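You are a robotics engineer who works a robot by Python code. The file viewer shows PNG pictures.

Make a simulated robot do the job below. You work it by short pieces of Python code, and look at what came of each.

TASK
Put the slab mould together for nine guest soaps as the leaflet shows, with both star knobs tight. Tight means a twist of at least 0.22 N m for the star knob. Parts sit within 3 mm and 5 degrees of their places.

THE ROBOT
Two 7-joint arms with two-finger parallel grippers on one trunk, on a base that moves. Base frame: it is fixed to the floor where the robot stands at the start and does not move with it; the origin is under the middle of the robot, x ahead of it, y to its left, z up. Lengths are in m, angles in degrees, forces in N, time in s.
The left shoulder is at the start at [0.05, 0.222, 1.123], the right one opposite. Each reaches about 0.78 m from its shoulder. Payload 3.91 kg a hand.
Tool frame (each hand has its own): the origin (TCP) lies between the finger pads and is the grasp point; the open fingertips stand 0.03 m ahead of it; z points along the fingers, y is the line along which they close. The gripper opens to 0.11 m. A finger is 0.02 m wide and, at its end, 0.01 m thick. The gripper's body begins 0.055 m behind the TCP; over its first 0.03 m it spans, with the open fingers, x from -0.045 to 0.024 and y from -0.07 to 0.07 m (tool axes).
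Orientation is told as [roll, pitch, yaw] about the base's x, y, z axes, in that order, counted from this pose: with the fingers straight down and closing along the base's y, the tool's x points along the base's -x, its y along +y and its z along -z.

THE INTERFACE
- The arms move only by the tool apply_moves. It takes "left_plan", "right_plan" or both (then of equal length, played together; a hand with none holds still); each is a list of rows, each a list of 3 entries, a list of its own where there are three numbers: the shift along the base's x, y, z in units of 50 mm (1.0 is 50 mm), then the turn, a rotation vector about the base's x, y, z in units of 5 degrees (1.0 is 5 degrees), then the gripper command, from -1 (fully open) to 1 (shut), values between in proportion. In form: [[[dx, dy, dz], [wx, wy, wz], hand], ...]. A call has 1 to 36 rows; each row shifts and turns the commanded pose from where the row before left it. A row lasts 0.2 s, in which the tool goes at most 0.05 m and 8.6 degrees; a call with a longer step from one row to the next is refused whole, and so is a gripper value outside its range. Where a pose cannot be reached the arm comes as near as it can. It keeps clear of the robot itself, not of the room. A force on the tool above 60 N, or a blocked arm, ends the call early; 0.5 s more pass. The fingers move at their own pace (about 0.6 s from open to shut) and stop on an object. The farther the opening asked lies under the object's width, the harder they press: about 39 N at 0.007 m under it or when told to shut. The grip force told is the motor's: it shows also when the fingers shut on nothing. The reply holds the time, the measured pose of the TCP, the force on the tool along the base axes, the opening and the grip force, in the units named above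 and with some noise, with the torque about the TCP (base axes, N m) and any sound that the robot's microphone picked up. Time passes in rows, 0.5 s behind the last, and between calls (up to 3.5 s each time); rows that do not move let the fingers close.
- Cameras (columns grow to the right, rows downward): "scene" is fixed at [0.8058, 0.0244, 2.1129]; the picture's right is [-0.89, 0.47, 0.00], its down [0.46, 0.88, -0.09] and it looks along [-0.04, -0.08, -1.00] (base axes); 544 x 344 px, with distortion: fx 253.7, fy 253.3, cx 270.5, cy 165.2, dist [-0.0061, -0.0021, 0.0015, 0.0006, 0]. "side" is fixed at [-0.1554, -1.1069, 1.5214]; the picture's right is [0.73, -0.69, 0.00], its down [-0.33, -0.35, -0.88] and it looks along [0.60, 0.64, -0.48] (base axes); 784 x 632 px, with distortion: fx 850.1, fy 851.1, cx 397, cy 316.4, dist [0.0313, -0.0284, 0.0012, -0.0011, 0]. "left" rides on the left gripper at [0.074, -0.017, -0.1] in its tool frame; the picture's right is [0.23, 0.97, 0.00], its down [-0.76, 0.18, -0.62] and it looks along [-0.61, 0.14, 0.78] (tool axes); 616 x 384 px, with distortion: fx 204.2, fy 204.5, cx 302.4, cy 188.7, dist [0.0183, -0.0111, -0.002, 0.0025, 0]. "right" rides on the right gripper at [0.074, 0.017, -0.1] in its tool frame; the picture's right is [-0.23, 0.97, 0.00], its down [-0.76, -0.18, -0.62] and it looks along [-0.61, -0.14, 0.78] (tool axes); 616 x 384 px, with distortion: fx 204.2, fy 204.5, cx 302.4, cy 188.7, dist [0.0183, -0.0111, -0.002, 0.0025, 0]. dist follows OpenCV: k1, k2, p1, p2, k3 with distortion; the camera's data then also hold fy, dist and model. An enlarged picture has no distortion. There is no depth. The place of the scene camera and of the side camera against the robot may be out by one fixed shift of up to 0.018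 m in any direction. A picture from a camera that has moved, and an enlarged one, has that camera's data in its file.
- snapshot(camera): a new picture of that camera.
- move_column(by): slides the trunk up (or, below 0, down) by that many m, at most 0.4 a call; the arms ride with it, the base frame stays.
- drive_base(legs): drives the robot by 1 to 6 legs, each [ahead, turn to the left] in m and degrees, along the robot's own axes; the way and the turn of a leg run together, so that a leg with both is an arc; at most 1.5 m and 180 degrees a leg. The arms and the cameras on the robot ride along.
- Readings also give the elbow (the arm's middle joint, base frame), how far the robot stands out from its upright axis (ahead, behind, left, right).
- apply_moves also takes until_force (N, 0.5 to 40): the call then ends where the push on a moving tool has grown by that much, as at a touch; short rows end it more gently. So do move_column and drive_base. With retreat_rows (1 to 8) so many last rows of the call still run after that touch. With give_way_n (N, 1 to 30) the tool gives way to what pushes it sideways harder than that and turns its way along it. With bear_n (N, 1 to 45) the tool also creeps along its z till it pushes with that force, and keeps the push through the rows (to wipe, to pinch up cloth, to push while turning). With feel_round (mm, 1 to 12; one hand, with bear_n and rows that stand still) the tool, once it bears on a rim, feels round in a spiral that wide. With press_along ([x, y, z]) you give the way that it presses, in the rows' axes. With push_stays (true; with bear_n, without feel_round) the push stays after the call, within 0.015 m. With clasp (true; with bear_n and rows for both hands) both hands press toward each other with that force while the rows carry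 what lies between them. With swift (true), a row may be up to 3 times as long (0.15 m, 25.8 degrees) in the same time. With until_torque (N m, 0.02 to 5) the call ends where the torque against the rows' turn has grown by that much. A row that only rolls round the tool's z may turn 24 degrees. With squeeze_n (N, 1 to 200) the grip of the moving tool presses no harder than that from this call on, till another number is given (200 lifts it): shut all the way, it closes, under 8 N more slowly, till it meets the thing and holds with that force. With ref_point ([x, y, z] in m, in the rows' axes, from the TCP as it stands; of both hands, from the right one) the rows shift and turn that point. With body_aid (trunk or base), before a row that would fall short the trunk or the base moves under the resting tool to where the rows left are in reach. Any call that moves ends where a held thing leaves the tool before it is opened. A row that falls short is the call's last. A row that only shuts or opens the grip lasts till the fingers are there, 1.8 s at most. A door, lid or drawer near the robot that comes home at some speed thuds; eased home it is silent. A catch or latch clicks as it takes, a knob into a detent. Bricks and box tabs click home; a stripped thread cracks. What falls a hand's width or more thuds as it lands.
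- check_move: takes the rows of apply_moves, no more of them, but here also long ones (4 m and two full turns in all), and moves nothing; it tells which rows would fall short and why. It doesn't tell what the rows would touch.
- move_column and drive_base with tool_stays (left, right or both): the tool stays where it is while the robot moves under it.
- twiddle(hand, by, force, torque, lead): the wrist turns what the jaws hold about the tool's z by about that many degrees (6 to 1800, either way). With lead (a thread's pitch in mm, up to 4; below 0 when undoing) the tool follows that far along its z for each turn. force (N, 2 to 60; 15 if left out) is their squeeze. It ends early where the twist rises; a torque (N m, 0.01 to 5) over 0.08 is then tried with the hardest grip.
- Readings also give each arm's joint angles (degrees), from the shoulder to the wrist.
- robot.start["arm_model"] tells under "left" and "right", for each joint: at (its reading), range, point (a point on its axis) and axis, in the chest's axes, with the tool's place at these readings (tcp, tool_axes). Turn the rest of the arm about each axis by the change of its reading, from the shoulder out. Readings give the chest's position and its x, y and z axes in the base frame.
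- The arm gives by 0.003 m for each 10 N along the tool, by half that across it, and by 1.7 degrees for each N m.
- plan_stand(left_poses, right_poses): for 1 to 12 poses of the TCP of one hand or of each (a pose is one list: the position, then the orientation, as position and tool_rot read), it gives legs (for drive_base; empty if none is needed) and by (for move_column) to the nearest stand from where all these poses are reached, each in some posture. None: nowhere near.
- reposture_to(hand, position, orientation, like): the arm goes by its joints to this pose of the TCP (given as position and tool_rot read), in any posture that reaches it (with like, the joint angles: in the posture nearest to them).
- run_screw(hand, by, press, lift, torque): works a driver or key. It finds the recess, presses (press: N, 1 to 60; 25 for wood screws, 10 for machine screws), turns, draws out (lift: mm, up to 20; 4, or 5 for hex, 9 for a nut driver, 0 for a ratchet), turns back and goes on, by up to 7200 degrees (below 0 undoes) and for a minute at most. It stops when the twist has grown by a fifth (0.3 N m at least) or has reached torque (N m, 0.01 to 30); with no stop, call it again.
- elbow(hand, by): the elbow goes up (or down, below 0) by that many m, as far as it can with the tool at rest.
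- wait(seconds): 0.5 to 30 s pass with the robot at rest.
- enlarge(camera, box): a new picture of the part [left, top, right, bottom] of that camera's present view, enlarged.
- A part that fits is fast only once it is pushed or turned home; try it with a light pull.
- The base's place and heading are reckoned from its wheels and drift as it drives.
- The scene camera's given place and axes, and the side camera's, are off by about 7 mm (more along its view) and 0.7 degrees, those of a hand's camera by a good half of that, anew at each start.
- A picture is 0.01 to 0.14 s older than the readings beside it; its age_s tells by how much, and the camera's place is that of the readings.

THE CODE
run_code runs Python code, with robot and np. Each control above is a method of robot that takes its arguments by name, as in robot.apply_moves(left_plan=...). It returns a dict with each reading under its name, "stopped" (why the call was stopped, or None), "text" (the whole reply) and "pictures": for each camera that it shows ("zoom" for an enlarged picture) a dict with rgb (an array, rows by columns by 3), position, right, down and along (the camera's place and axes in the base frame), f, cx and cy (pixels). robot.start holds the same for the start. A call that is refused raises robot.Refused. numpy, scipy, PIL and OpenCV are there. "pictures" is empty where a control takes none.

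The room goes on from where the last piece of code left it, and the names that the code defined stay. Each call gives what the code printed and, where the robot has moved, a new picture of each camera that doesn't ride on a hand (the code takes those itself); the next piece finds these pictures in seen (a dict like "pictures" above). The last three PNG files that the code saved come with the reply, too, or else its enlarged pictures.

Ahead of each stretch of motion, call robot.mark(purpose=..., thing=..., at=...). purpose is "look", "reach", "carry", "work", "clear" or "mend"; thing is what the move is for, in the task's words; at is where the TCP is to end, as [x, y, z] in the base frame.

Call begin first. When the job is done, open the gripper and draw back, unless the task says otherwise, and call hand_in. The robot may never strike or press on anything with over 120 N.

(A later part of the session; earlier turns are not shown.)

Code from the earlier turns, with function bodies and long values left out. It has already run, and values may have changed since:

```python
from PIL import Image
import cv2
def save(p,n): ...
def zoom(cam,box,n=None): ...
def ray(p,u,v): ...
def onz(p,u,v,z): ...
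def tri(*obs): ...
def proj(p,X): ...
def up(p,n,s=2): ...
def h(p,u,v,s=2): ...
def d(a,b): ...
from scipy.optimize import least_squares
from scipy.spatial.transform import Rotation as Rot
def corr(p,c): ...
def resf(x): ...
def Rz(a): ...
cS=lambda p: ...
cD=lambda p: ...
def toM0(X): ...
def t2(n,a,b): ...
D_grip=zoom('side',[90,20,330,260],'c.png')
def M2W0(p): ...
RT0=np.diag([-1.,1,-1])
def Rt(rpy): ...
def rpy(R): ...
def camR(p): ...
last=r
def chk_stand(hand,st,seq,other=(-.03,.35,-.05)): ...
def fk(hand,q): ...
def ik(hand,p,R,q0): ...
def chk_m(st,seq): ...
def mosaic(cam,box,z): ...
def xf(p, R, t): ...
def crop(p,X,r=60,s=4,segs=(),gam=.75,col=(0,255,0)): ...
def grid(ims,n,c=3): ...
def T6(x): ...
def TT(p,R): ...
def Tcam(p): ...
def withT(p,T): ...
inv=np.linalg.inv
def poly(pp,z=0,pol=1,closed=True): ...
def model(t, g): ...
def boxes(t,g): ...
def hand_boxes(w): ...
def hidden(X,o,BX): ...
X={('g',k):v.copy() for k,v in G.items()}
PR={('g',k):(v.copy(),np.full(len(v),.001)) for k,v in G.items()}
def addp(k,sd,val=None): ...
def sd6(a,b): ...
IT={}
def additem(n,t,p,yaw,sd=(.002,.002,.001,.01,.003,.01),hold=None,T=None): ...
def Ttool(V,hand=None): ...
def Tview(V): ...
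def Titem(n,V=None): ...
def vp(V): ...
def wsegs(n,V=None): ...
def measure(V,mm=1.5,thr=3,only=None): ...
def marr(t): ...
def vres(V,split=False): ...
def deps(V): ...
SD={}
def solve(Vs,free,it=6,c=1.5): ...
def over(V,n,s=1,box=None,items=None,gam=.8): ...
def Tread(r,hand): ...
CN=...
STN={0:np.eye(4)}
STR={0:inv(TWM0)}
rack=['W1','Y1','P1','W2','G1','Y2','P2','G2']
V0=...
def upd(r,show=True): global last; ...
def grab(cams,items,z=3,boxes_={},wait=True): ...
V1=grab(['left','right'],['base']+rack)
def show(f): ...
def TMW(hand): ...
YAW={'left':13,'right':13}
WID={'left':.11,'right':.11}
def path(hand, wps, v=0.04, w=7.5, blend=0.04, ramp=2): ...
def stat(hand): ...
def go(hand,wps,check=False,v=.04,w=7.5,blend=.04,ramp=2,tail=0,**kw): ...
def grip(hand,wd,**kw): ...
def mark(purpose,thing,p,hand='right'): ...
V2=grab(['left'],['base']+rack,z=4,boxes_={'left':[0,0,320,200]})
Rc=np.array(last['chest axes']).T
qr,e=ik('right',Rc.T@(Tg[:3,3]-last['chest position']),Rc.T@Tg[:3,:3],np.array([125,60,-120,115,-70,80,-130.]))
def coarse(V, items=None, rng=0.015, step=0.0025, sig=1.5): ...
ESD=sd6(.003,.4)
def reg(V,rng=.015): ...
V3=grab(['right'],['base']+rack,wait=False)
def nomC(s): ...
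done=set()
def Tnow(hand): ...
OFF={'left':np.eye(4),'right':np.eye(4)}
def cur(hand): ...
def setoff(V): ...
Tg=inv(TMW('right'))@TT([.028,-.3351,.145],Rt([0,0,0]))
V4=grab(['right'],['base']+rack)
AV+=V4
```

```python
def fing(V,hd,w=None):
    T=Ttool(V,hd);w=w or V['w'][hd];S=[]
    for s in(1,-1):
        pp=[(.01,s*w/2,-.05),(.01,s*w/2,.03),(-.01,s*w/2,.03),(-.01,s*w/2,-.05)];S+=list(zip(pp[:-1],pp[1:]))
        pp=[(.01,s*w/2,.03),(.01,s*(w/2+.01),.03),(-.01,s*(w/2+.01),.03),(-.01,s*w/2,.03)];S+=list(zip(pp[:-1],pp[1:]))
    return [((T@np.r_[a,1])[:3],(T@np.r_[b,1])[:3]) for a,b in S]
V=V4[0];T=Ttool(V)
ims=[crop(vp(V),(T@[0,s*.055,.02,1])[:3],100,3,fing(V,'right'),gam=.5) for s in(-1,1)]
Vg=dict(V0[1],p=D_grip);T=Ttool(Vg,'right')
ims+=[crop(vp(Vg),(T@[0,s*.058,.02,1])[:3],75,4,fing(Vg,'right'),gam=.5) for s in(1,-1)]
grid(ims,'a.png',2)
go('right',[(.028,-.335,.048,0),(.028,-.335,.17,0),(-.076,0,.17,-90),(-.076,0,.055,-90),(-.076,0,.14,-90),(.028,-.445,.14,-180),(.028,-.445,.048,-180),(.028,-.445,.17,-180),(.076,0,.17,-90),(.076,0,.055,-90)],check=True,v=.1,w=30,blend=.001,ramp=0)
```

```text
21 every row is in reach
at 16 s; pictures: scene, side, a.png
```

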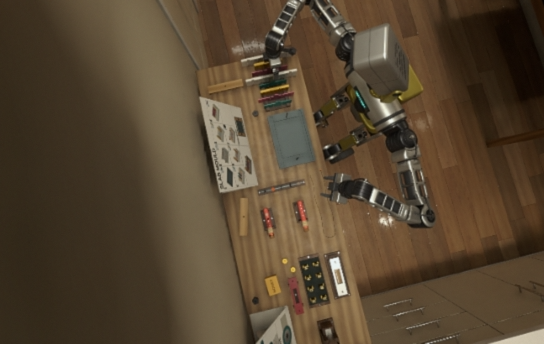

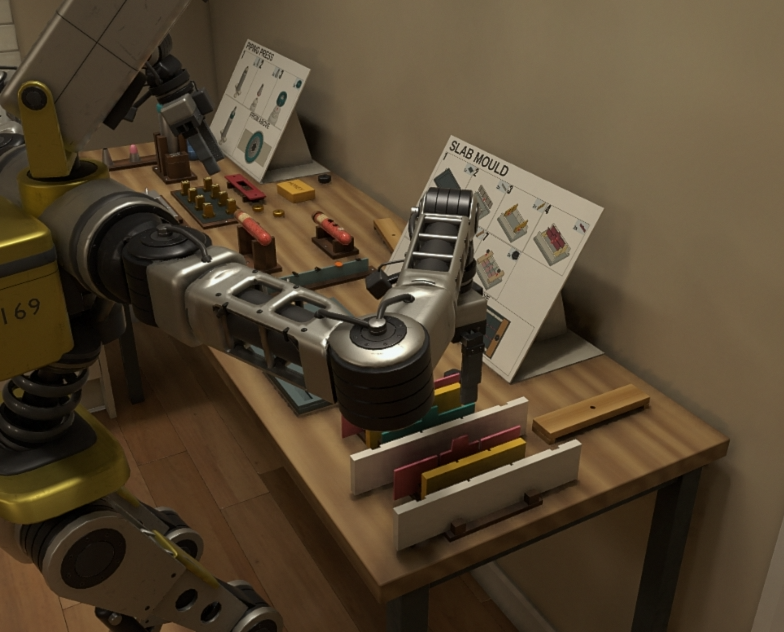

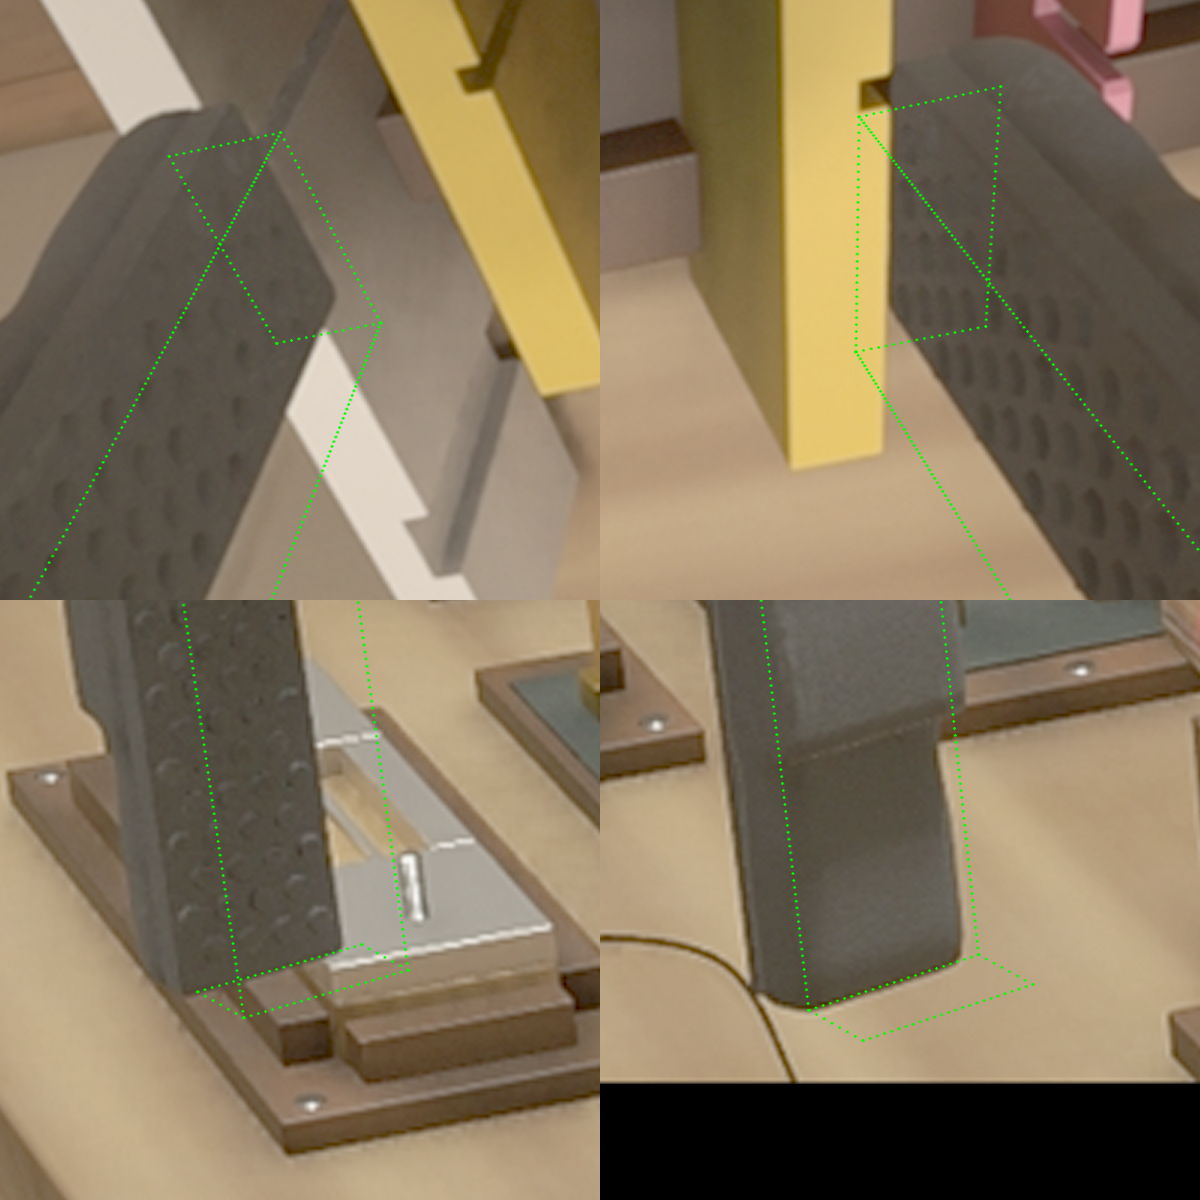

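```python
def uncrop(p,Xc,r,s,px): return proj(p,Xc)+np.array(px)/s-r
V=V4[0];p=vp(V);T=Ttool(V);pg=vp(Vg);Tg_=Ttool(Vg,'right');Tc0=Tview(V0[3]);Tc4=Tview(V)
FO=[]
for s,pp in((-1,[(1,(235,103)),(-1,(337,297)),(-2,(210,598))]),(1,[(1,(291,65)),(-1,(290,303)),(-2,(488,598))])):
    for sx,px in pp: FO.append((p,Tc4,s,sx,uncrop(p,(T@[0,s*.055,.02,1])[:3],100,3,px),.7))
for s,pp in((1,[(1,(186,395)),(-1,(343,351)),(-2,(293,2))]),(-1,[(1,(152,392)),(2,(102,2))])):
    for sx,px in pp: FO.append((pg,Tc0,s,sx,uncrop(pg,(Tg_@[0,s*.058,.02,1])[:3],75,4,px),.7))
def fr(x):
    r=[];H=inv(CN['right']@T6(x[:6]))
    for p,Tc,s,sx,q,sd in FO:
        f=lambda z:proj(p,(Tc@H@[np.sign(sx)*(.01+x[7]),s*(.055+x[6]),z,1])[:3])
        if abs(sx)==1: r+=list((f(.03)-q)/sd)
        else: a,b=f(.03),f(-.02);t=(b-a)/np.linalg.norm(b-a);r.append((t[0]*(q-a)[1]-t[1]*(q-a)[0])/sd)
    return np.r_[r,x[:6]/sd6(.004,.35),x[6]/.002,x[7]/.001]
s_=least_squares(fr,np.zeros(8),x_scale=.001);print(s_.x*1000,s_.fun.round(1),np.sqrt(np.diag(inv(s_.jac.T@s_.jac)))*1000)
X[('c','right')]=s_.x[:6].copy()
print(solve(AV,lambda k:k[0] in ('st','e') and 'right' in k,it=10));show(lambda k:k[0] in ('c','st','e') and 'right' in k);setoff(V4[0]);stat('right')
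```

```text
[-1.4625  3.6659  6.8499  3.2212  1.0113  0.9756  0.3886 -0.4112] [ 0.2 -0.9  1.  -0.9 -1.   0.6 -1.6 -1.5  0.3  1.   0.7 -0.4  1.4 -1.3 -1.3  1.1 -2.5 -1.7 -0.4  0.9  1.7  0.5  0.2  0.2  0.2 -0.4] [0.39   0.4502 0.1834 3.245  2.4684 1.1678 0.0951 0.0727]
[(208, 0.26), (339, 0.26), (273, 0.23), (180, 0.33), (130, 0.31), (212, 0.28), (224, 0.44), (225, 0.35)]
('c', 'right') [-1.46  3.67  6.85  3.22  1.01  0.98] sd [2.24 2.18 2.01 2.73 2.76 3.  ]
('st', 0, 'right') [-3.4  -3.42  6.11 -0.96 -5.25  0.69] sd [0.07 0.02 0.12 0.39 0.63 0.23]
('st', 1, 'right') [-5.37 -3.16  2.8  -1.33 -1.67  3.38] sd [2.65 2.2  1.81 2.49 2.55 4.84]
('e', 1, 'right') [ 0.14 -0.49 -0.83  2.48 -4.28 -1.24] sd [2.14 2.13 1.75 2.51 2.67 4.84]
('e', 2, 'right') [0. 0. 0. 0. 0. 0.] sd [0. 0. 0. 0. 0. 0.]
('e', 3, 'right') [-0.09 -0.12  0.09  0.48 -0.15 -0.17] sd [0.32 0.12 0.09 0.32 0.94 0.18]
('e', 4, 'right') [ 0.1   0.44 -1.97  1.56 -4.08  0.99] sd [2.14 2.13 1.76 2.49 2.58 4.84]
right t 15.5 pos [  21.7 -336.6  151.4] rpy [ 0.12 -0.19 -0.22] F [ 0.2 -0.4  0.1] M [-0.01 -0.03 -0.01] w 0.1099 g 0.1 q [91.9, 86.8, -84.2, 123.3, -85.3, 96.2, -129.5]
at 16 s; pictures: none, as the robot has not moved
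```

```python
PR[('c','right')]=(X[('c','right')].copy(),np.array([.0006]*3+[.003]*3))
def ipos(n,V=None):
    T=Titem(n,V);return np.r_[T[:3,3]*1000,Rot.from_matrix(T[:3,:3]).as_euler('xyz',degrees=True)].round(2)
pw=Titem('W2')[:3,3];print(pw)
WID['right']=.026
go('right',[(pw[0],pw[1],.11,0),(pw[0],pw[1],.048,0)],v=.013)
def look(hand,items,z=3,box=None,rng=.01,name='a.png'):
    V=grab([hand],items,z=z,boxes_={hand:box} if box else {})[0];Tp=OFF[hand]@Ttool(V);D_=inv(Ttool(V))@Tp
    X[('e',V['pose'],hand)]=np.r_[D_[:3,3],Rot.from_matrix(D_[:3,:3]).as_rotvec()]
    reg(V,rng);setoff(V);stat(hand)
    if name: over(V,name,2.4/z)
    return V
V5=look('right',['base']+rack)
```

```text
[ 0.0279 -0.3351  0.0428]
right joints allow a turn about the tool's z of: [300.0, -40.0]
right t 18.0 pos [  31.  -332.    48.4] rpy [-0.23 -0.12  0.15] F [ 0.3 -1.2  0. ] M [-0.02  0.03 -0.02] w 0.0257 g 0.1 q [78.8, 84.1, -92.1, 120.8, -97.7, 79.5, -129.4]
reg right [2.5 1.7 0. ] 0.9 [(142, 0.46)] [ 2.34 -1.14 -2.21  3.48 -2.71 -0.87]
right t 18.5 pos [  28.3 -333.7   48.8] rpy [-0.34 -0.05  0.27] F [ 0.1 -0.2  0.2] M [-0.02 -0.    0.02] w 0.0257 g 0.0 q [78.8, 84.1, -92.1, 120.8, -97.7, 79.6, -129.5]
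at 18 s; pictures: scene, side, a.png
```

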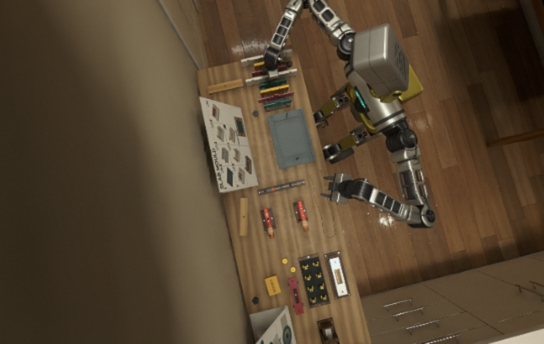

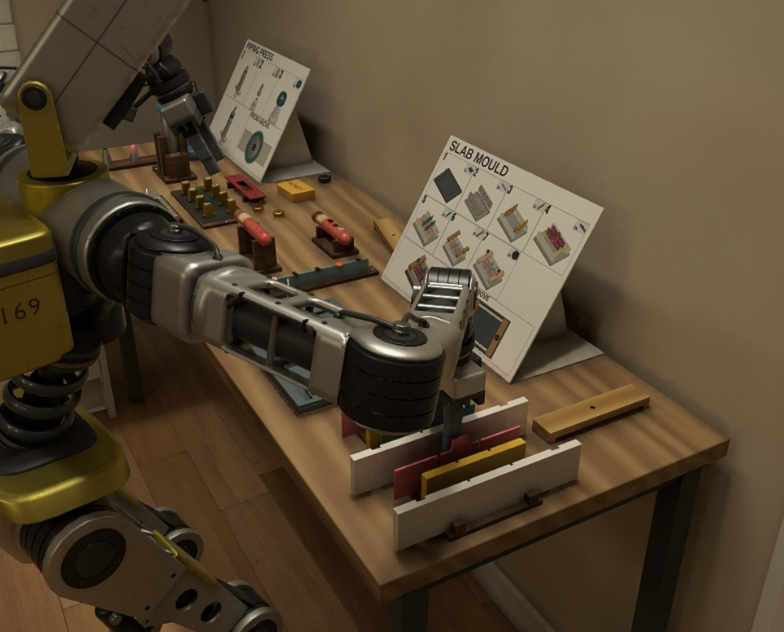

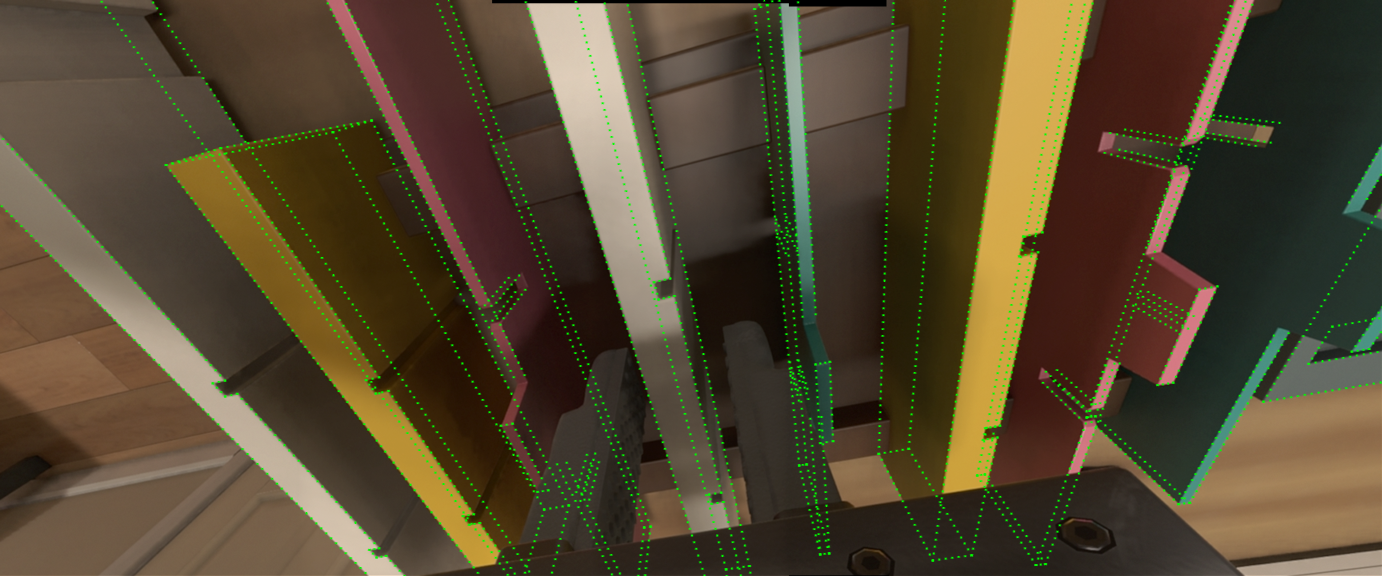

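```python
CMD={'right':Tg.copy(),'left':Tnow('left')}
# add the last move to the commanded pose
Rw=TMW('right')[:3,:3].T;T4=Ttool(V4[0]);CMD['right'][:3,3]+=Rw@(np.r_[pw[:2],.048]-T4[:3,3]);CMD['right'][:3,:3]=Rw@Rt([0,0,0])@T4[:3,:3].T@Rw.T@Tg[:3,:3]
_am=robot.apply_moves
def moves(hand,rows,**kw):
    r=upd(_am(**{hand+'_plan':rows},**kw))
    if r['stopped'] or set(kw)&{'bear_n','give_way_n'}: CMD[hand]=Tread(r,hand)
    else:
        for s,w,_ in rows: CMD[hand][:3,3]+=np.array(s)*.05;CMD[hand][:3,:3]=Rot.from_rotvec(np.radians(w)*5).as_matrix()@CMD[hand][:3,:3]
    return r
def go(hand,wps,check=False,v=.04,w=7.5,blend=.04,ramp=2,tail=0,**kw):
    rows,E=path(hand,wps,v,w,blend,ramp);rows+=[[[0,0,0],[0,0,0],rows[-1][2]]]*tail
    t=robot.check_move(**{hand+'_plan':rows[:36]})['text']
    if check or 'every row' not in t: print(len(rows),t); assert check; return
    for i in range(0,len(rows),36):
        r=moves(hand,rows[i:i+36],**kw);j=min(i+36,len(E)-1)
        YAW[hand]=E[j,5];WID[hand]=E[j,6]
        if r['stopped']: break
    stat(hand);return r
def grip(hand,wd,**kw):
    moves(hand,[[[0,0,0],[0,0,0],float(np.clip(1-2*wd/.11,-1,1))]],**kw);WID[hand]=wd;stat(hand)
LOG=[]
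def log(V):
    hd=V['cam'];T=Ttool(V);V['cmd']=CMD[hd].copy();V['read']=Tread(last,hd);LOG.append(V);o=[]
    for nm,A in(('cmd',V['cmd']),('read',V['read']),('cam',V['tool'][hd])):
        A=TMW(hd)@A;o+=[nm,((T-A)[:3,3]*1000).round(1),np.degrees(Rot.from_matrix(T[:3,:3]@A[:3,:3].T).as_rotvec()).round(2)]
    print(' true-',*o)
log(V5);AV.append(V5)
WID['right']=0
go('right',[(.0283,pw[1],.0488,0)],ramp=0,tail=2,squeeze_n=200)
rack.remove('W2')
V6=look('right',['base']+rack,name=None);log(V6)
def hold(n,V,src=None):
    hd=V['cam'];nm=n+'h';additem(nm,IT[n][0],None,None,sd=[.001,.001,.001,.02,.01,.01],hold=hd,T=inv(Ttool(V))@Titem(n));V['items'].append(nm)
    for mm in(2,1,.6):
        measure(V,mm,only=[nm]);r=solve([V],lambda k:k==('i',nm))
    print('held',r,ipos(nm,V),'in tool',inhand(nm));return nm
def inhand(nm):
    T=TT([0,0,0],RT0)@IT[nm][1]@T6(X[('i',nm)]);return np.r_[T[:3,3]*1000,Rot.from_matrix(T[:3,:3]).as_euler('xyz',degrees=True)].round(2)
H=hold('W2',V6);over(V6,'a.png',.8)
```

```text
true- cmd [-0.2  0.6  3.8] [-0.15 -0.15  0.12] read [-1.5 -0.7  2.9] [-0.06 -0.16  0.08] cam [-2.3 -1.1  2.2] [-0.2  -0.16  0.05]
right joints allow a turn about the tool's z of: [300.0, -40.0]
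right t 19.1 pos [  28.2 -336.5   49.4] rpy [-0.02 -0.   -0.01] F [ 0.2  0.4 -0.2] M [-0.01  0.08 -0.  ] w 0.0116 g 38.5 q [78.8, 84.7, -92.0, 120.8, -97.4, 79.1, -129.8]
reg right [ 0.  -0.8  0. ] 0.9 [(140, 0.48)] [ 2.35 -0.08 -1.81  1.8  -4.95 -0.77]
right t 19.6 pos [  28.1 -335.5   49. ] rpy [ 0.03 -0.12 -0.04] F [ 0.   0.3 -0.1] M [ 0.02 -0.04 -0.01] w 0.0116 g 39.5 q [78.8, 84.7, -92.0, 120.8, -97.4, 79.2, -129.7]
 true- cmd [-0.4  0.2  4. ] [-0.12 -0.28  0.08] read [-1.5 -1.8  3.4] [-0.19 -0.23  0.07] cam [-2.3 -0.1  1.8] [-0.1  -0.28  0.04]
held [(150, 0.46)] [  27.96 -335.71   42.58    0.07   -0.06   -0.09] in tool [-0.17 -0.26 -6.38  0.04  0.06 -0.06]
at 20 s; pictures: scene, side, a.png
```

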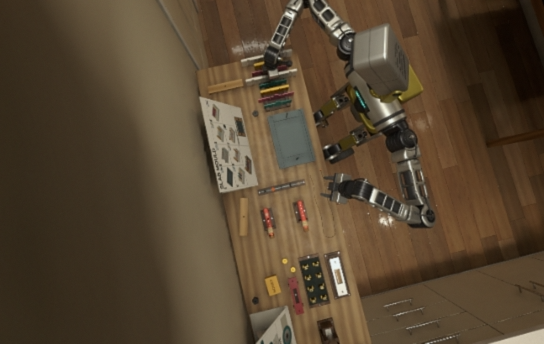

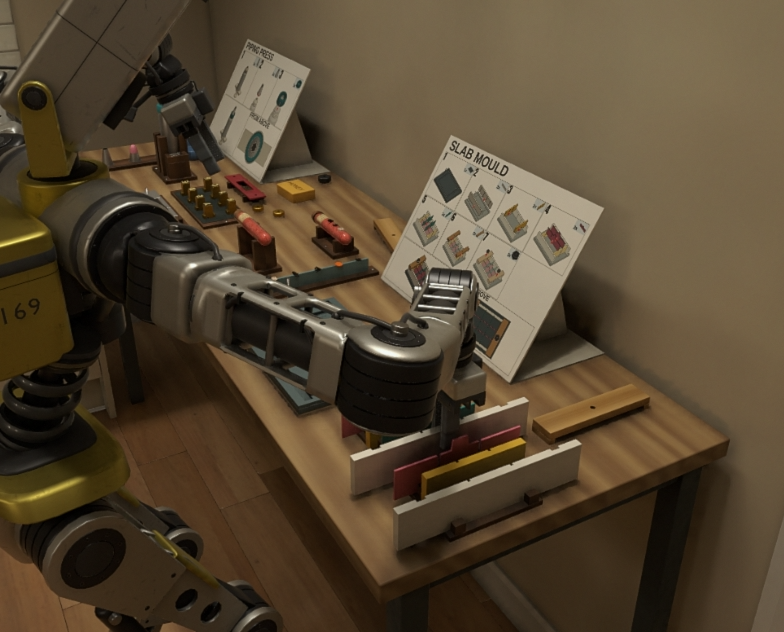

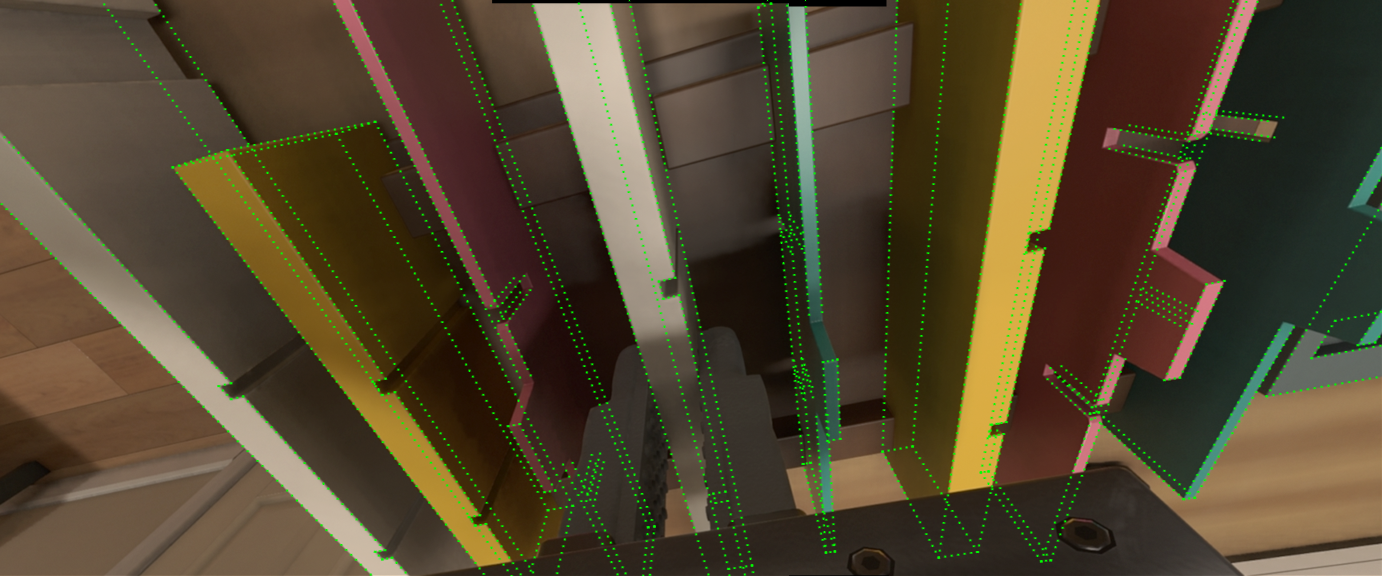

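```python
def cur(hand):
    T=OFF[hand]@TMW(hand)@CMD[hand];e=rpy(T[:3,:3]);e[2]+=360*round((YAW[hand]-e[2])/360);return np.r_[T[:3,3],e]
DP={'left':np.zeros(3),'right':np.zeros(3)};DR={'left':np.eye(3),'right':np.eye(3)}
def Tpred(hand):
    T=TMW(hand)@CMD[hand];return TT(T[:3,3]+DP[hand],DR[hand]@T[:3,:3])
def cur(hand):
    T=Tpred(hand);e=rpy(T[:3,:3]);e[2]+=360*round((YAW[hand]-e[2])/360);return np.r_[T[:3,3],e]
def setoff(V):
    hd=V['cam'];T=Ttool(V);A=TMW(hd)@CMD[hd];DP[hd]=(T-A)[:3,3];DR[hd]=T[:3,:3]@A[:3,:3].T
def look(hand,items,z=3,box=None,rng=.01,name='a.png',extra=(),wait=True):
    bx={'left':[0,0,320,200]} if hand!='left' else {}
    if box: bx[hand]=box
    Vs=grab([hand]+list(extra),items,z=z,boxes_=bx,wait=wait);V=Vs[0];D_=inv(Ttool(V))@Tpred(hand)
    X[('e',V['pose'],hand)]=np.r_[D_[:3,3],Rot.from_matrix(D_[:3,:3]).as_rotvec()]
    reg(V,rng);setoff(V);stat(hand);log(V)
    for U in Vs[1:]:
        if U['cam']=='left':
            D_=inv(Ttool(U))@Ttool(V2[0]);X[('e',U['pose'],'left')]=np.r_[D_[:3,3],Rot.from_matrix(D_[:3,:3]).as_rotvec()];reg(U,.004)
    if name: over(V,name,2.4/z)
    return Vs if extra else V
setoff(V6)
def toolfor(nm,p,yaw):
    # tool waypoint that puts the held part's frame at p, yaw
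    T=TT(p,Rz(yaw))@inv(IT[nm][1]@T6(X[('i',nm)]));return T
def wp(T,yref,wd=None):
    e=rpy(T[:3,:3]);e[2]+=360*round((yref-e[2])/360);return (*T[:3,3],e[2],wd,tuple(e[:2]))
gb=X[('g','base')];UW=(gb[2]+gb[4])/2;VY=(gb[3]+gb[5])/2;ZW=X[('g','W')][2]-gb[7];print(UW,VY,ZW)
mark('carry','side wall',toolfor(H,[-UW,0,ZW],-90)[:3,3])
c=cur('right')
go('right',[(c[0],c[1],.16,0),(-UW,0,.16,-90),wp(toolfor(H,[-UW,0,.0551+.009],-90),-90)],v=.03)
Vs=look('right',['base']+rack+[H],extra=['left','side','scene'],rng=.015)
def sheet(Vs,n,s={'left':.8,'side':.6,'scene':1.4}):
    ims=[]
    for V in Vs:
        over(V,'/tmp/t.png',s[V['cam']]);ims.append(np.array(Image.open('/tmp/t.png')))
    hh=max(i.shape[0] for i in ims);Image.fromarray(np.hstack([np.pad(i,((0,hh-i.shape[0]),(0,4),(0,0))) for i in ims])).save(n)
over(Vs[1],'b.png',1.3);sheet(Vs[2:],'c.png');over(Vs[0],'a.png',.8)
```

```text
0.0759815964612488 0.09832476857505915 0.049524092920698495
right joints allow a turn about the tool's z of: [150.0, -190.0]
right t 24.0 pos [-75.7  -0.2  70.5] rpy [  0.35   0.1  -89.94] F [ 0.1  0.8 -1.4] M [ 0.   -0.01  0.  ] w 0.0116 g 38.7 q [87.7, 18.8, -97.5, 118.0, -96.0, 83.7, 23.0]
reg right [0.8 1.7 0. ] 0.98 [(17, 0.32)] [-3.01 -1.38 -0.9   2.04 -0.76 -3.84]
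right t 24.5 pos [-75.8  -5.3  70.8] rpy [  0.1    0.03 -89.68] F [-0.4 -0.3 -1.7] M [ 0.01 -0.02 -0.03] w 0.0116 g 39.2 q [87.7, 18.8, -97.4, 118.0, -95.9, 83.7, 23.0]
 true- cmd [-0.5 -4.9  4.3] [-0.18 -0.02  0.34] read [-0.7 -4.7  3.1] [-0.19 -0.    0.23] cam [-1.4 -3.   0.9] [-0.04  0.12  0.22]
reg left [-0. -0. -0.] 0.98 [(45, 0.58)] [-2.84 -2.08 -0.38 -2.77 -0.87 -2.33]
at 25 s; pictures: scene, side, t.png, c.png, a.png
```

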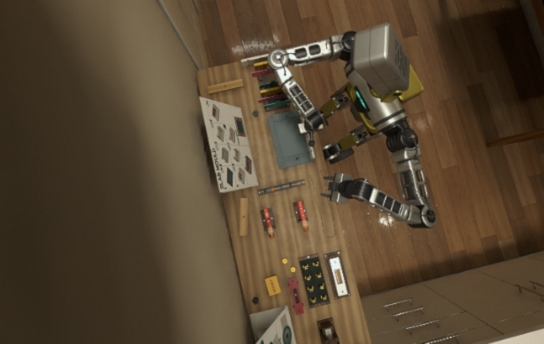

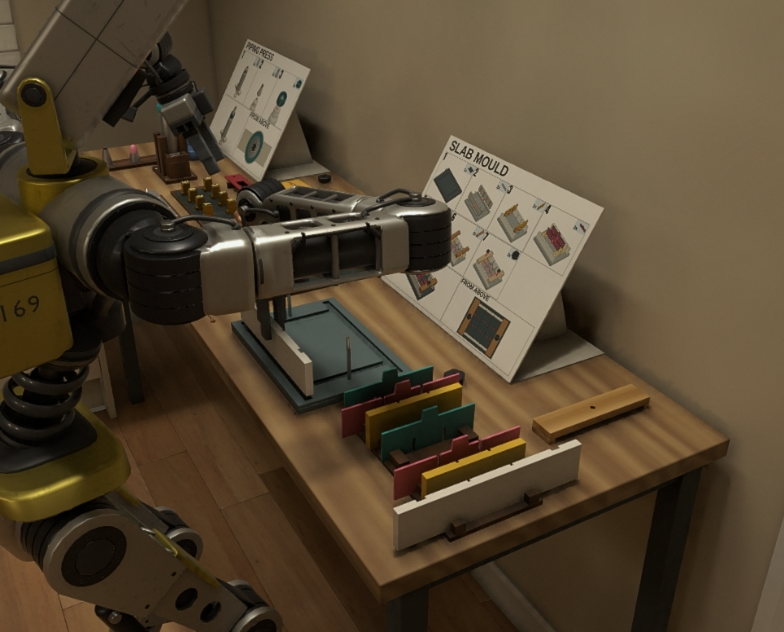

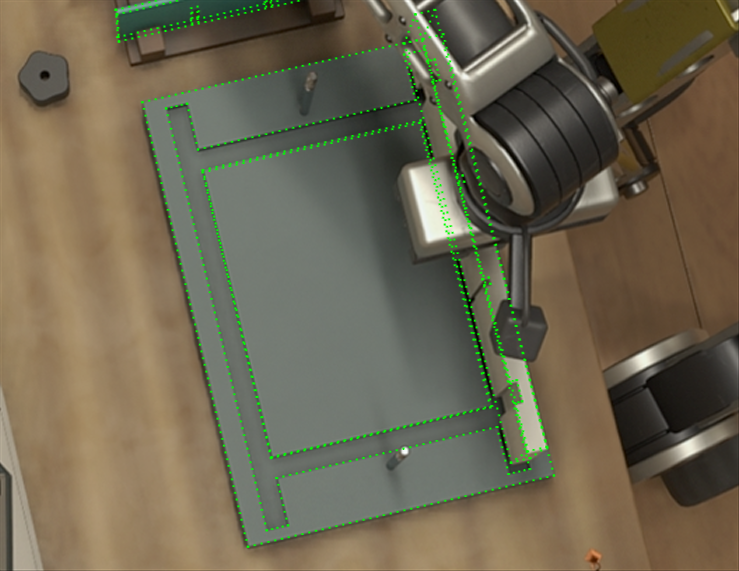

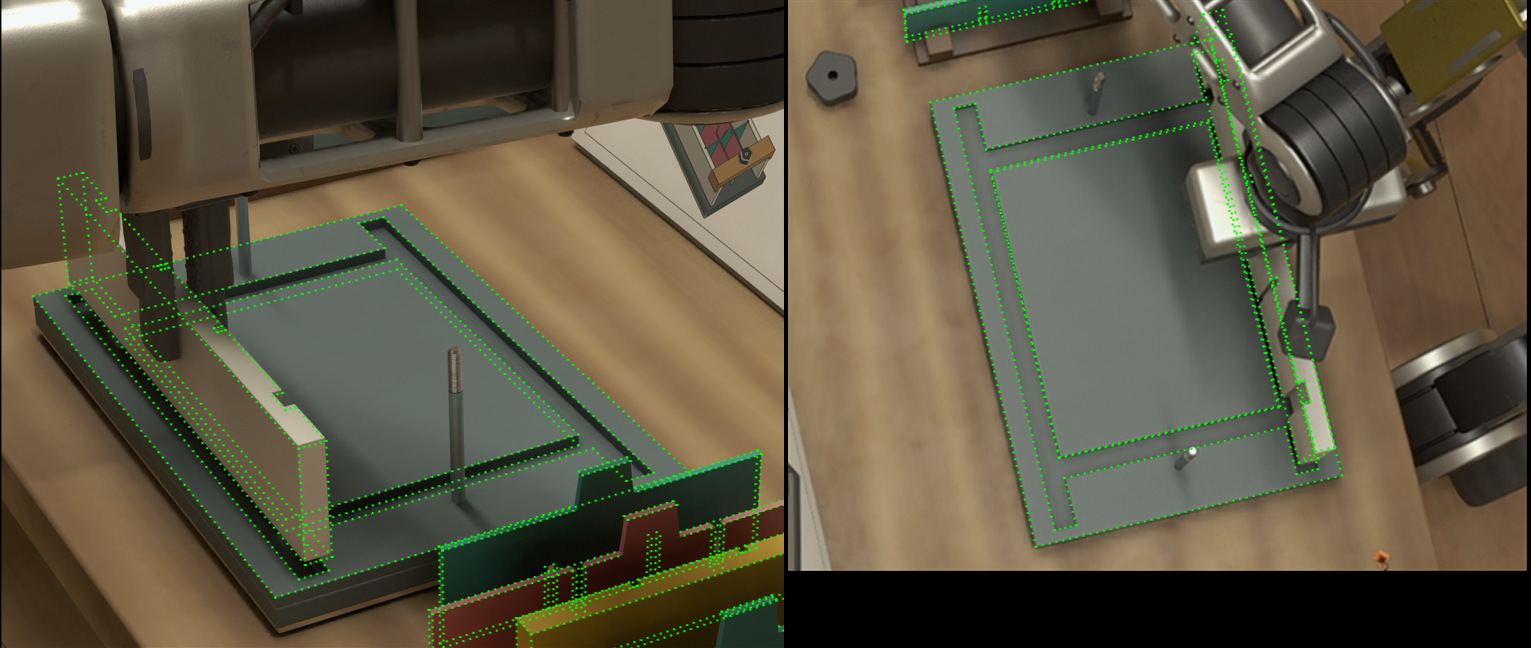

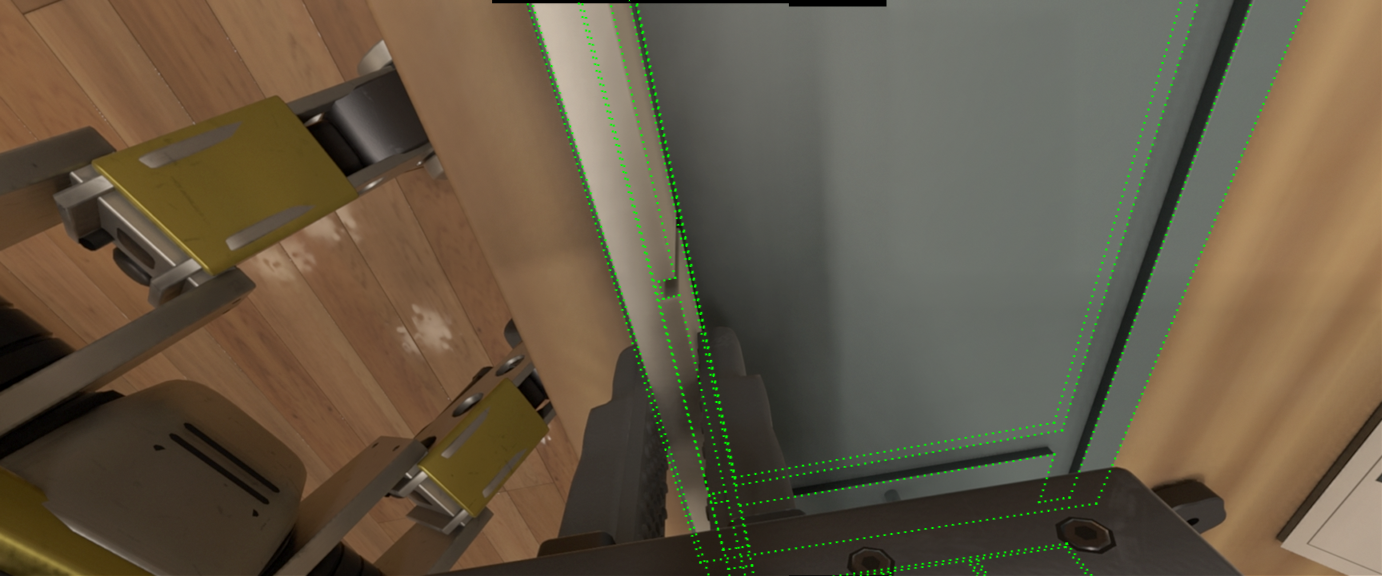

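```python
def fuse(Vs,H,also=()):
    V=Vs[0];k=('e',V['pose'],V['cam']);PR[('i',H)]=(X[('i',H)].copy(),np.array([.0005,.0003,.0005,.004,.008,.003]))
    fr_={k,('i',H)}|{('i',n) for n in also}
    for mm in(1.5,.8,.6):
        for U in Vs: measure(U,mm,only=[H]+list(also) if U is not V else None)
        r=solve(Vs,lambda q:q in fr_)
    setoff(V);print('fuse',r,ipos(H,V),'sd',(SD[k]*1000).round(2),'in tool',inhand(H))
    print('  held edges',[(U['cam'],len(U['m'].get(H,[])),np.median(np.abs(vres(U,True).get(H,[0]))).round(2)) for U in Vs])
    for n in also: print('  ',n,ipos(n))
def vsegs(V,names):
    p=vp(V);o=p['position'];BX=[];out=[]
    for n in V['items']:
        Ti=inv(Titem(n,V));BX+=[(Ti,lo,hi) for lo,hi in boxes(IT[n][0],X[('g',IT[n][0])])]
    for n in names:
        for a,b,_,_ in wsegs(n,V):
            if min((a-o)@p['along'],(b-o)@p['along'])<.02: continue
            k=max(1,int(np.linalg.norm(b-a)/.004));t=np.linspace(0,1,k+1)[:,None];Q=a+t*(b-a);hd=hidden((Q[1:]+Q[:-1])/2,o,BX)
            out+=[(Q[i],Q[i+1]) for i in range(k) if not hd[i]]
    return out
def closeups(Vs,Ps,n='a.png',mm=18):
    ims=[]
    for Pt in Ps:
        for U in Vs:
            p=vp(U);r=mm*p['f']/abs((np.array(Pt)-p['position'])@p['along'])/1000
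            ims.append(cv2.resize(crop(p,Pt,r,185/r,vsegs(U,U['items']),gam=.65),(370,370)))
    grid(ims,n,len(Vs))
fuse(Vs,H);closeups(Vs,[(-UW,-.13,.005),(-UW,.13,.005)])
```

```text
fuse [(27, 0.87), (70, 0.57), (31, 0.73), (12, 0.35)] [-75.92  -4.03  65.26   0.16   0.07 -89.75] sd [0.12 0.08 0.18 1.02 0.78 0.66] in tool [-0.26 -0.25 -6.19  0.28  0.22  0.05]
  held edges [('right', 10, np.float64(0.93)), ('left', 25, np.float64(0.57)), ('side', 31, np.float64(0.73)), ('scene', 12, np.float64(0.35))]
at 25 s; pictures: a.png
```

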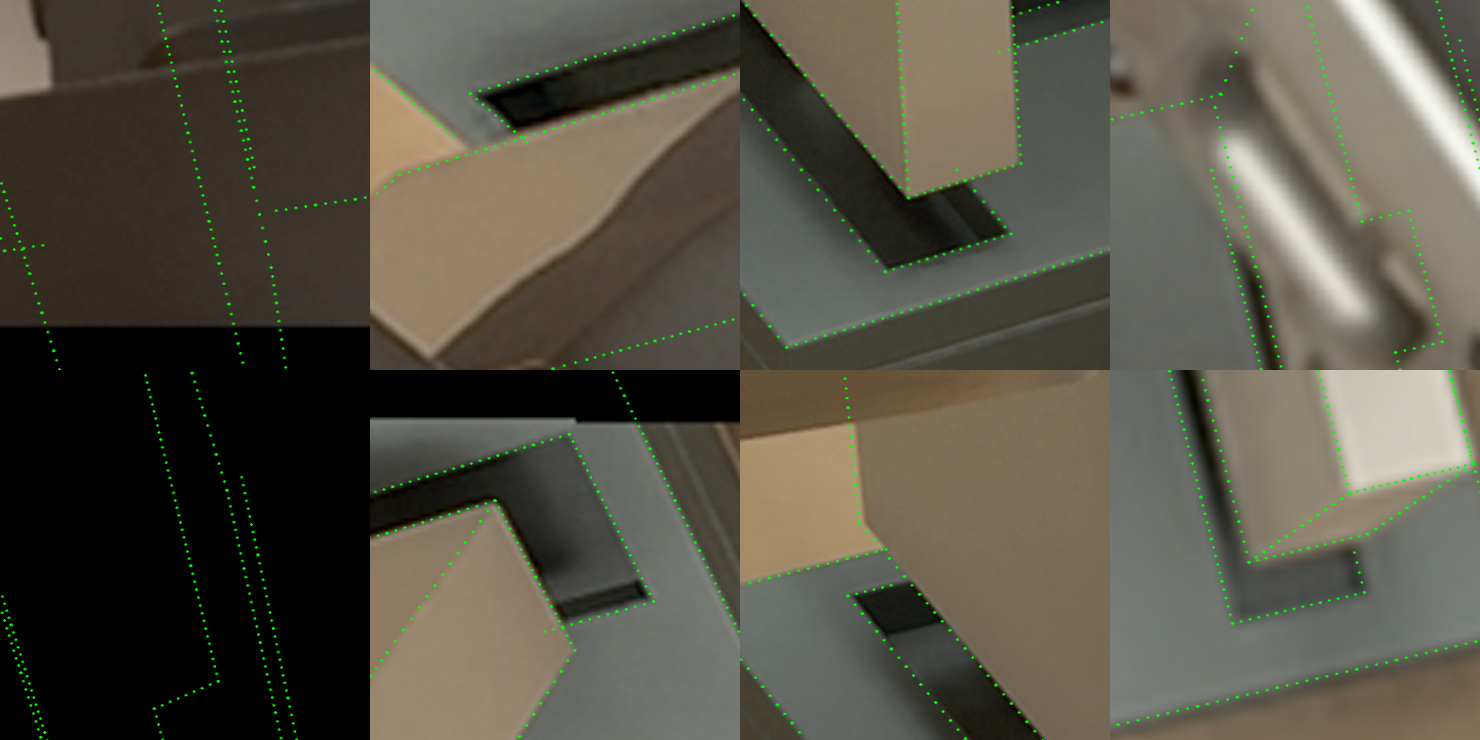

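```python
HW=X[('g','W')][2]
go('right',[wp(toolfor(H,[-UW-.0001,0,HW+.002],-90),-90)],v=.005,ramp=1)
Vs=look('right',['base']+rack+[H],extra=['left','side','scene'],rng=.004,name=None);fuse(Vs,H);closeups(Vs[1:],[(-UW,-.13,.0),(-UW,.13,.0)])
```

```text
right joints allow a turn about the tool's z of: [150.0, -190.0]
right t 25.5 pos [-75.8  -0.2  63.3] rpy [ -0.28  -0.22 -90.05] F [-0.3  0.3 -2.4] M [-0.03 -0.06  0.01] w 0.0116 g 39.4 q [86.9, 17.7, -98.2, 116.9, -97.0, 83.1, 23.1]
reg right [-0. -1. -1.] 0.99 [(15, 0.7)] [ 0.01 -1.7  -1.72 -2.69 -4.61 -1.63]
right t 26.0 pos [-76.6   4.2  62.4] rpy [  0.4   -0.07 -89.74] F [ 0.2 -0.2 -1.8] M [-0.01 -0.   -0.  ] w 0.0116 g 39.4 q [86.9, 17.7, -98.1, 116.9, -97.0, 83.1, 23.1]
 true- cmd [-1.1  0.6  4.1] [-0.22 -0.49  0.53] read [-0.8  0.4  2.9] [-0.29 -0.3   0.17] cam [-1.7 -0.   1.7] [-0.26 -0.16  0.09]
reg left [-0. -0. -0.] 0.98 [(37, 0.41)] [-3.16 -1.78 -0.07 -1.47 -0.3  -2.42]
fuse [(24, 0.51), (62, 0.42), (31, 0.39), (12, 0.69)] [-76.18   1.08  57.62   0.1    0.15 -89.75] sd [0.12 0.08 0.17 0.98 1.59 1.02] in tool [-0.14 -0.33 -6.52  0.37  0.19  0.01]
  held edges [('right', 10, np.float64(0.61)), ('left', 25, np.float64(0.43)), ('side', 31, np.float64(0.39)), ('scene', 12, np.float64(0.69))]
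at 26 s; pictures: scene, side, a.png
```

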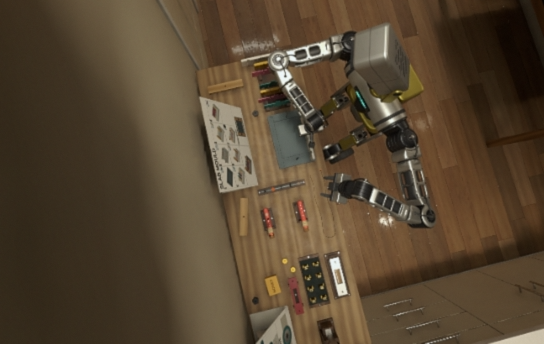

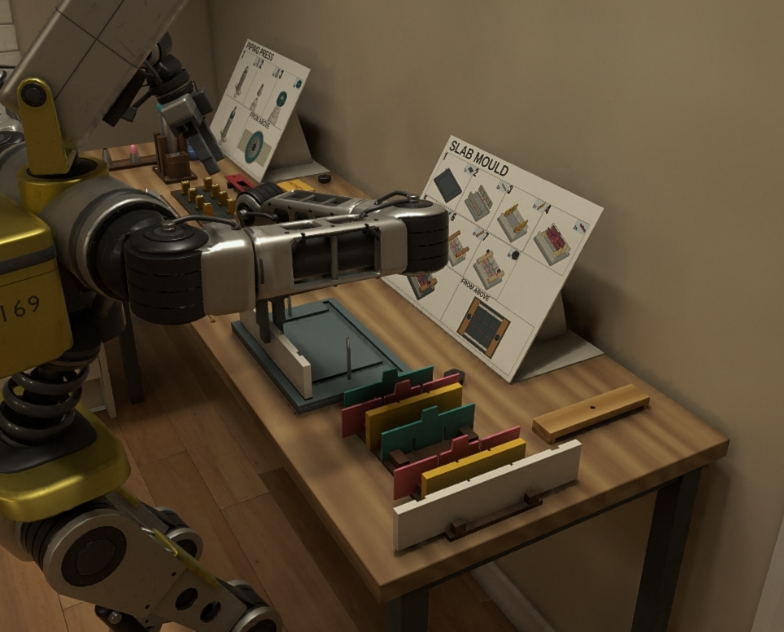

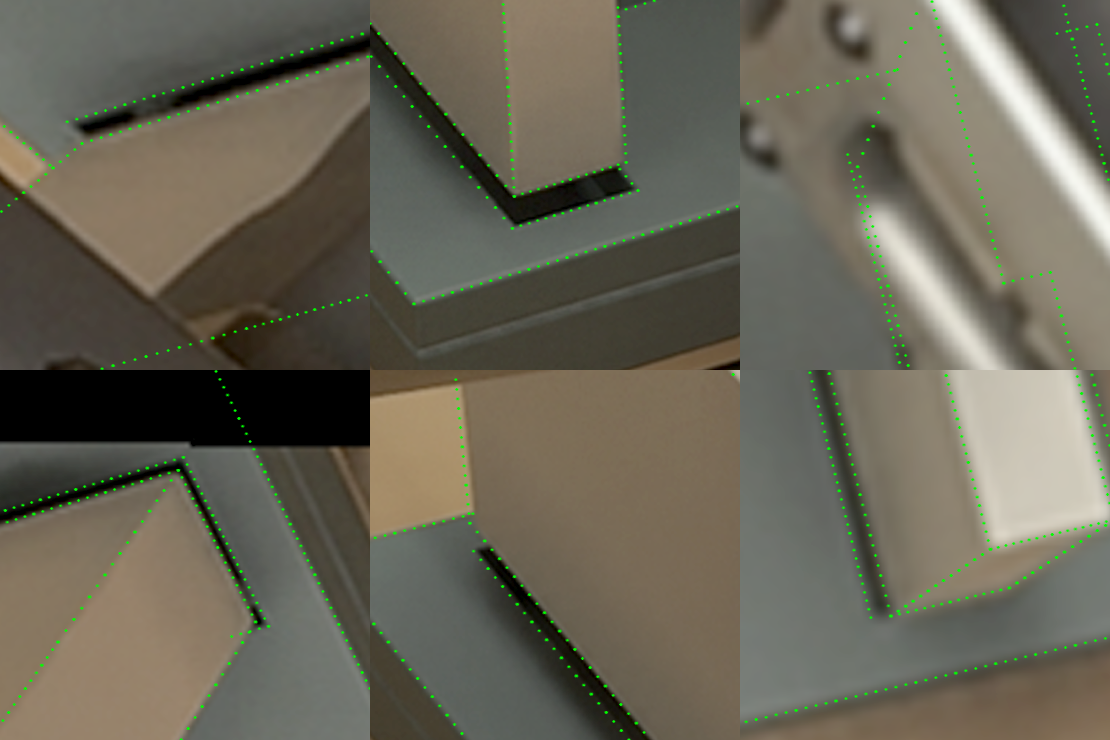

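```python
def relog(n=10):
    for V in LOG[-n:]:
        hd=V['cam'];T=Ttool(V);o=[]
        for nm,A in(('cmd',V['cmd']),('read',V['read']),('cam',V['tool'][hd])):
            A=STN[V['st']]@T6(X[('st',V['st'],hd)])@STR[V['st']]@A;o+=[nm,((T-A)[:3,3]*1000).round(1),np.degrees(Rot.from_matrix(T[:3,:3]@A[:3,:3].T).as_rotvec()).round(2)]
        print((T[:3,3]*1000).round(1),rpy(T[:3,:3]).round(2),*o)
relog()
for V in LOG:
    p,R,_=fk('right',V['q']['right']);T=TMW('right')@TT(Rc@p+last['chest position'],Rc@R);print(T[:3,3]*1000,rpy(T[:3,:3]))
```

```text
[  28.3 -333.7   48.8] [-0.34 -0.05  0.27] cmd [-0.2  0.6  3.8] [-0.15 -0.15  0.12] read [-1.5 -0.7  2.9] [-0.06 -0.16  0.08] cam [-2.3 -1.1  2.2] [-0.2  -0.16  0.05]
[  28.1 -335.5   49. ] [ 0.03 -0.12 -0.04] cmd [-0.4  0.2  4. ] [-0.12 -0.28  0.08] read [-1.5 -1.8  3.4] [-0.19 -0.23  0.07] cam [-2.3 -0.1  1.8] [-0.1  -0.28  0.04]
[-75.7  -4.3  71.5] [ -0.12  -0.15 -89.8 ] cmd [-0.4 -3.9  5. ] [-0.37  0.19  0.22] read [-0.6 -3.7  3.7] [-0.37  0.21  0.1 ] cam [-1.2 -2.   1.6] [-0.23  0.33  0.09]
[-75.8   0.9  64.1] [ -0.27  -0.04 -89.76] cmd [-0.4 -2.7  5.8] [-0.18  0.18  0.51] read [-0.  -2.9  4.6] [-0.26  0.36  0.15] cam [-0.9 -3.3  3.4] [-0.23  0.51  0.07]
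[  28.5593 -332.2355   47.9425] [-0.2394  0.2453  0.3255]
[  28.4754 -334.1326   48.6996] [ 0.1769  0.0953 -0.1204]
[-75.7031  -0.3875  67.2653] [  0.1539   0.1186 -89.94  ]
[-76.1806   4.9215  59.83  ] [  0.233    0.2055 -89.8711]
at 26 s; pictures: none, as the robot has not moved
```

```python
go('right',[wp(toolfor(H,[-UW-.0001,0.0001,HW+.001],-90),-90),wp(toolfor(H,[-UW-.0001,0.0001,ZW-.001],-90),-90)],v=.002,ramp=0,blend=.0003,until_force=4)
Vs=look('right',['base']+rack+[H],extra=['left','side','scene'],rng=.006,name=None);fuse(Vs,H);closeups(Vs[1:],[(-UW,-.13,.0),(-UW,.13,.0)]);relog(1)
```

```text
STOPPED: stopped in row 5 (right hand): the force on the tool changed by as much as was asked; the commanded pose now lies on the row's line, as far along as the tool got
right joints allow a turn about the tool's z of: [150.0, -190.0]
stopped in row 5 (right hand): the force on the tool changed by as much as was asked; the commanded pose now lies on the row's line, as far along as the tool got
right t 27.8 pos [-75.7   0.5  57.6] rpy [ -0.48  -0.16 -89.69] F [ 0.  -0.4  0. ] M [-0.1  -0.04  0.1 ] w 0.0116 g 39.4 q [85.9, 18.0, -98.8, 116.4, -97.7, 82.5, 22.7]
reg right [-1. -0.  3.] 0.98 [(13, 1.21)] [ 0.   -1.03 -2.46  0.2  -0.35 -6.35]
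right t 28.4 pos [-74.9   2.2  55.2] rpy [ -0.55   0.13 -89.79] F [-1.   0.5  0.2] M [-0.13  0.05  0.08] w 0.0116 g 38.8 q [85.9, 18.1, -98.8, 116.3, -97.5, 82.4, 22.4]
 true- cmd [ 0.5 -1.   3.4] [0.11 0.25 0.41] read [ 0.1 -0.9  3.4] [0.01 0.05 0.31] cam [-1.  -0.   2.5] [-0.02  0.01  0.36]
reg left [-0. -0. -0.] 0.98 [(36, 0.41)] [-3.65 -1.31  0.41  0.11  0.86 -2.23]
fuse [(23, 0.69), (60, 0.39), (30, 0.62), (10, 1.32)] [-74.92  -0.18  49.81  -0.58   0.16 -89.94] sd [0.13 0.1  0.19 1.19 1.81 1.37] in tool [-0.3  -0.39 -6.08  0.29  0.21  0.04]
  held edges [('right', 10, np.float64(1.01)), ('left', 24, np.float64(0.24)), ('side', 30, np.float64(0.62)), ('scene', 10, np.float64(1.32))]
[-74.4  -0.5  55.9] [ -0.87  -0.05 -89.98] cmd [ 0.9 -3.7  4.1] [-0.07  0.57  0.23] read [ 0.5 -3.6  4.1] [-0.17  0.37  0.13] cam [-0.6 -2.7  3.2] [-0.2   0.33  0.18]
at 28 s; pictures: scene, side, a.png
```

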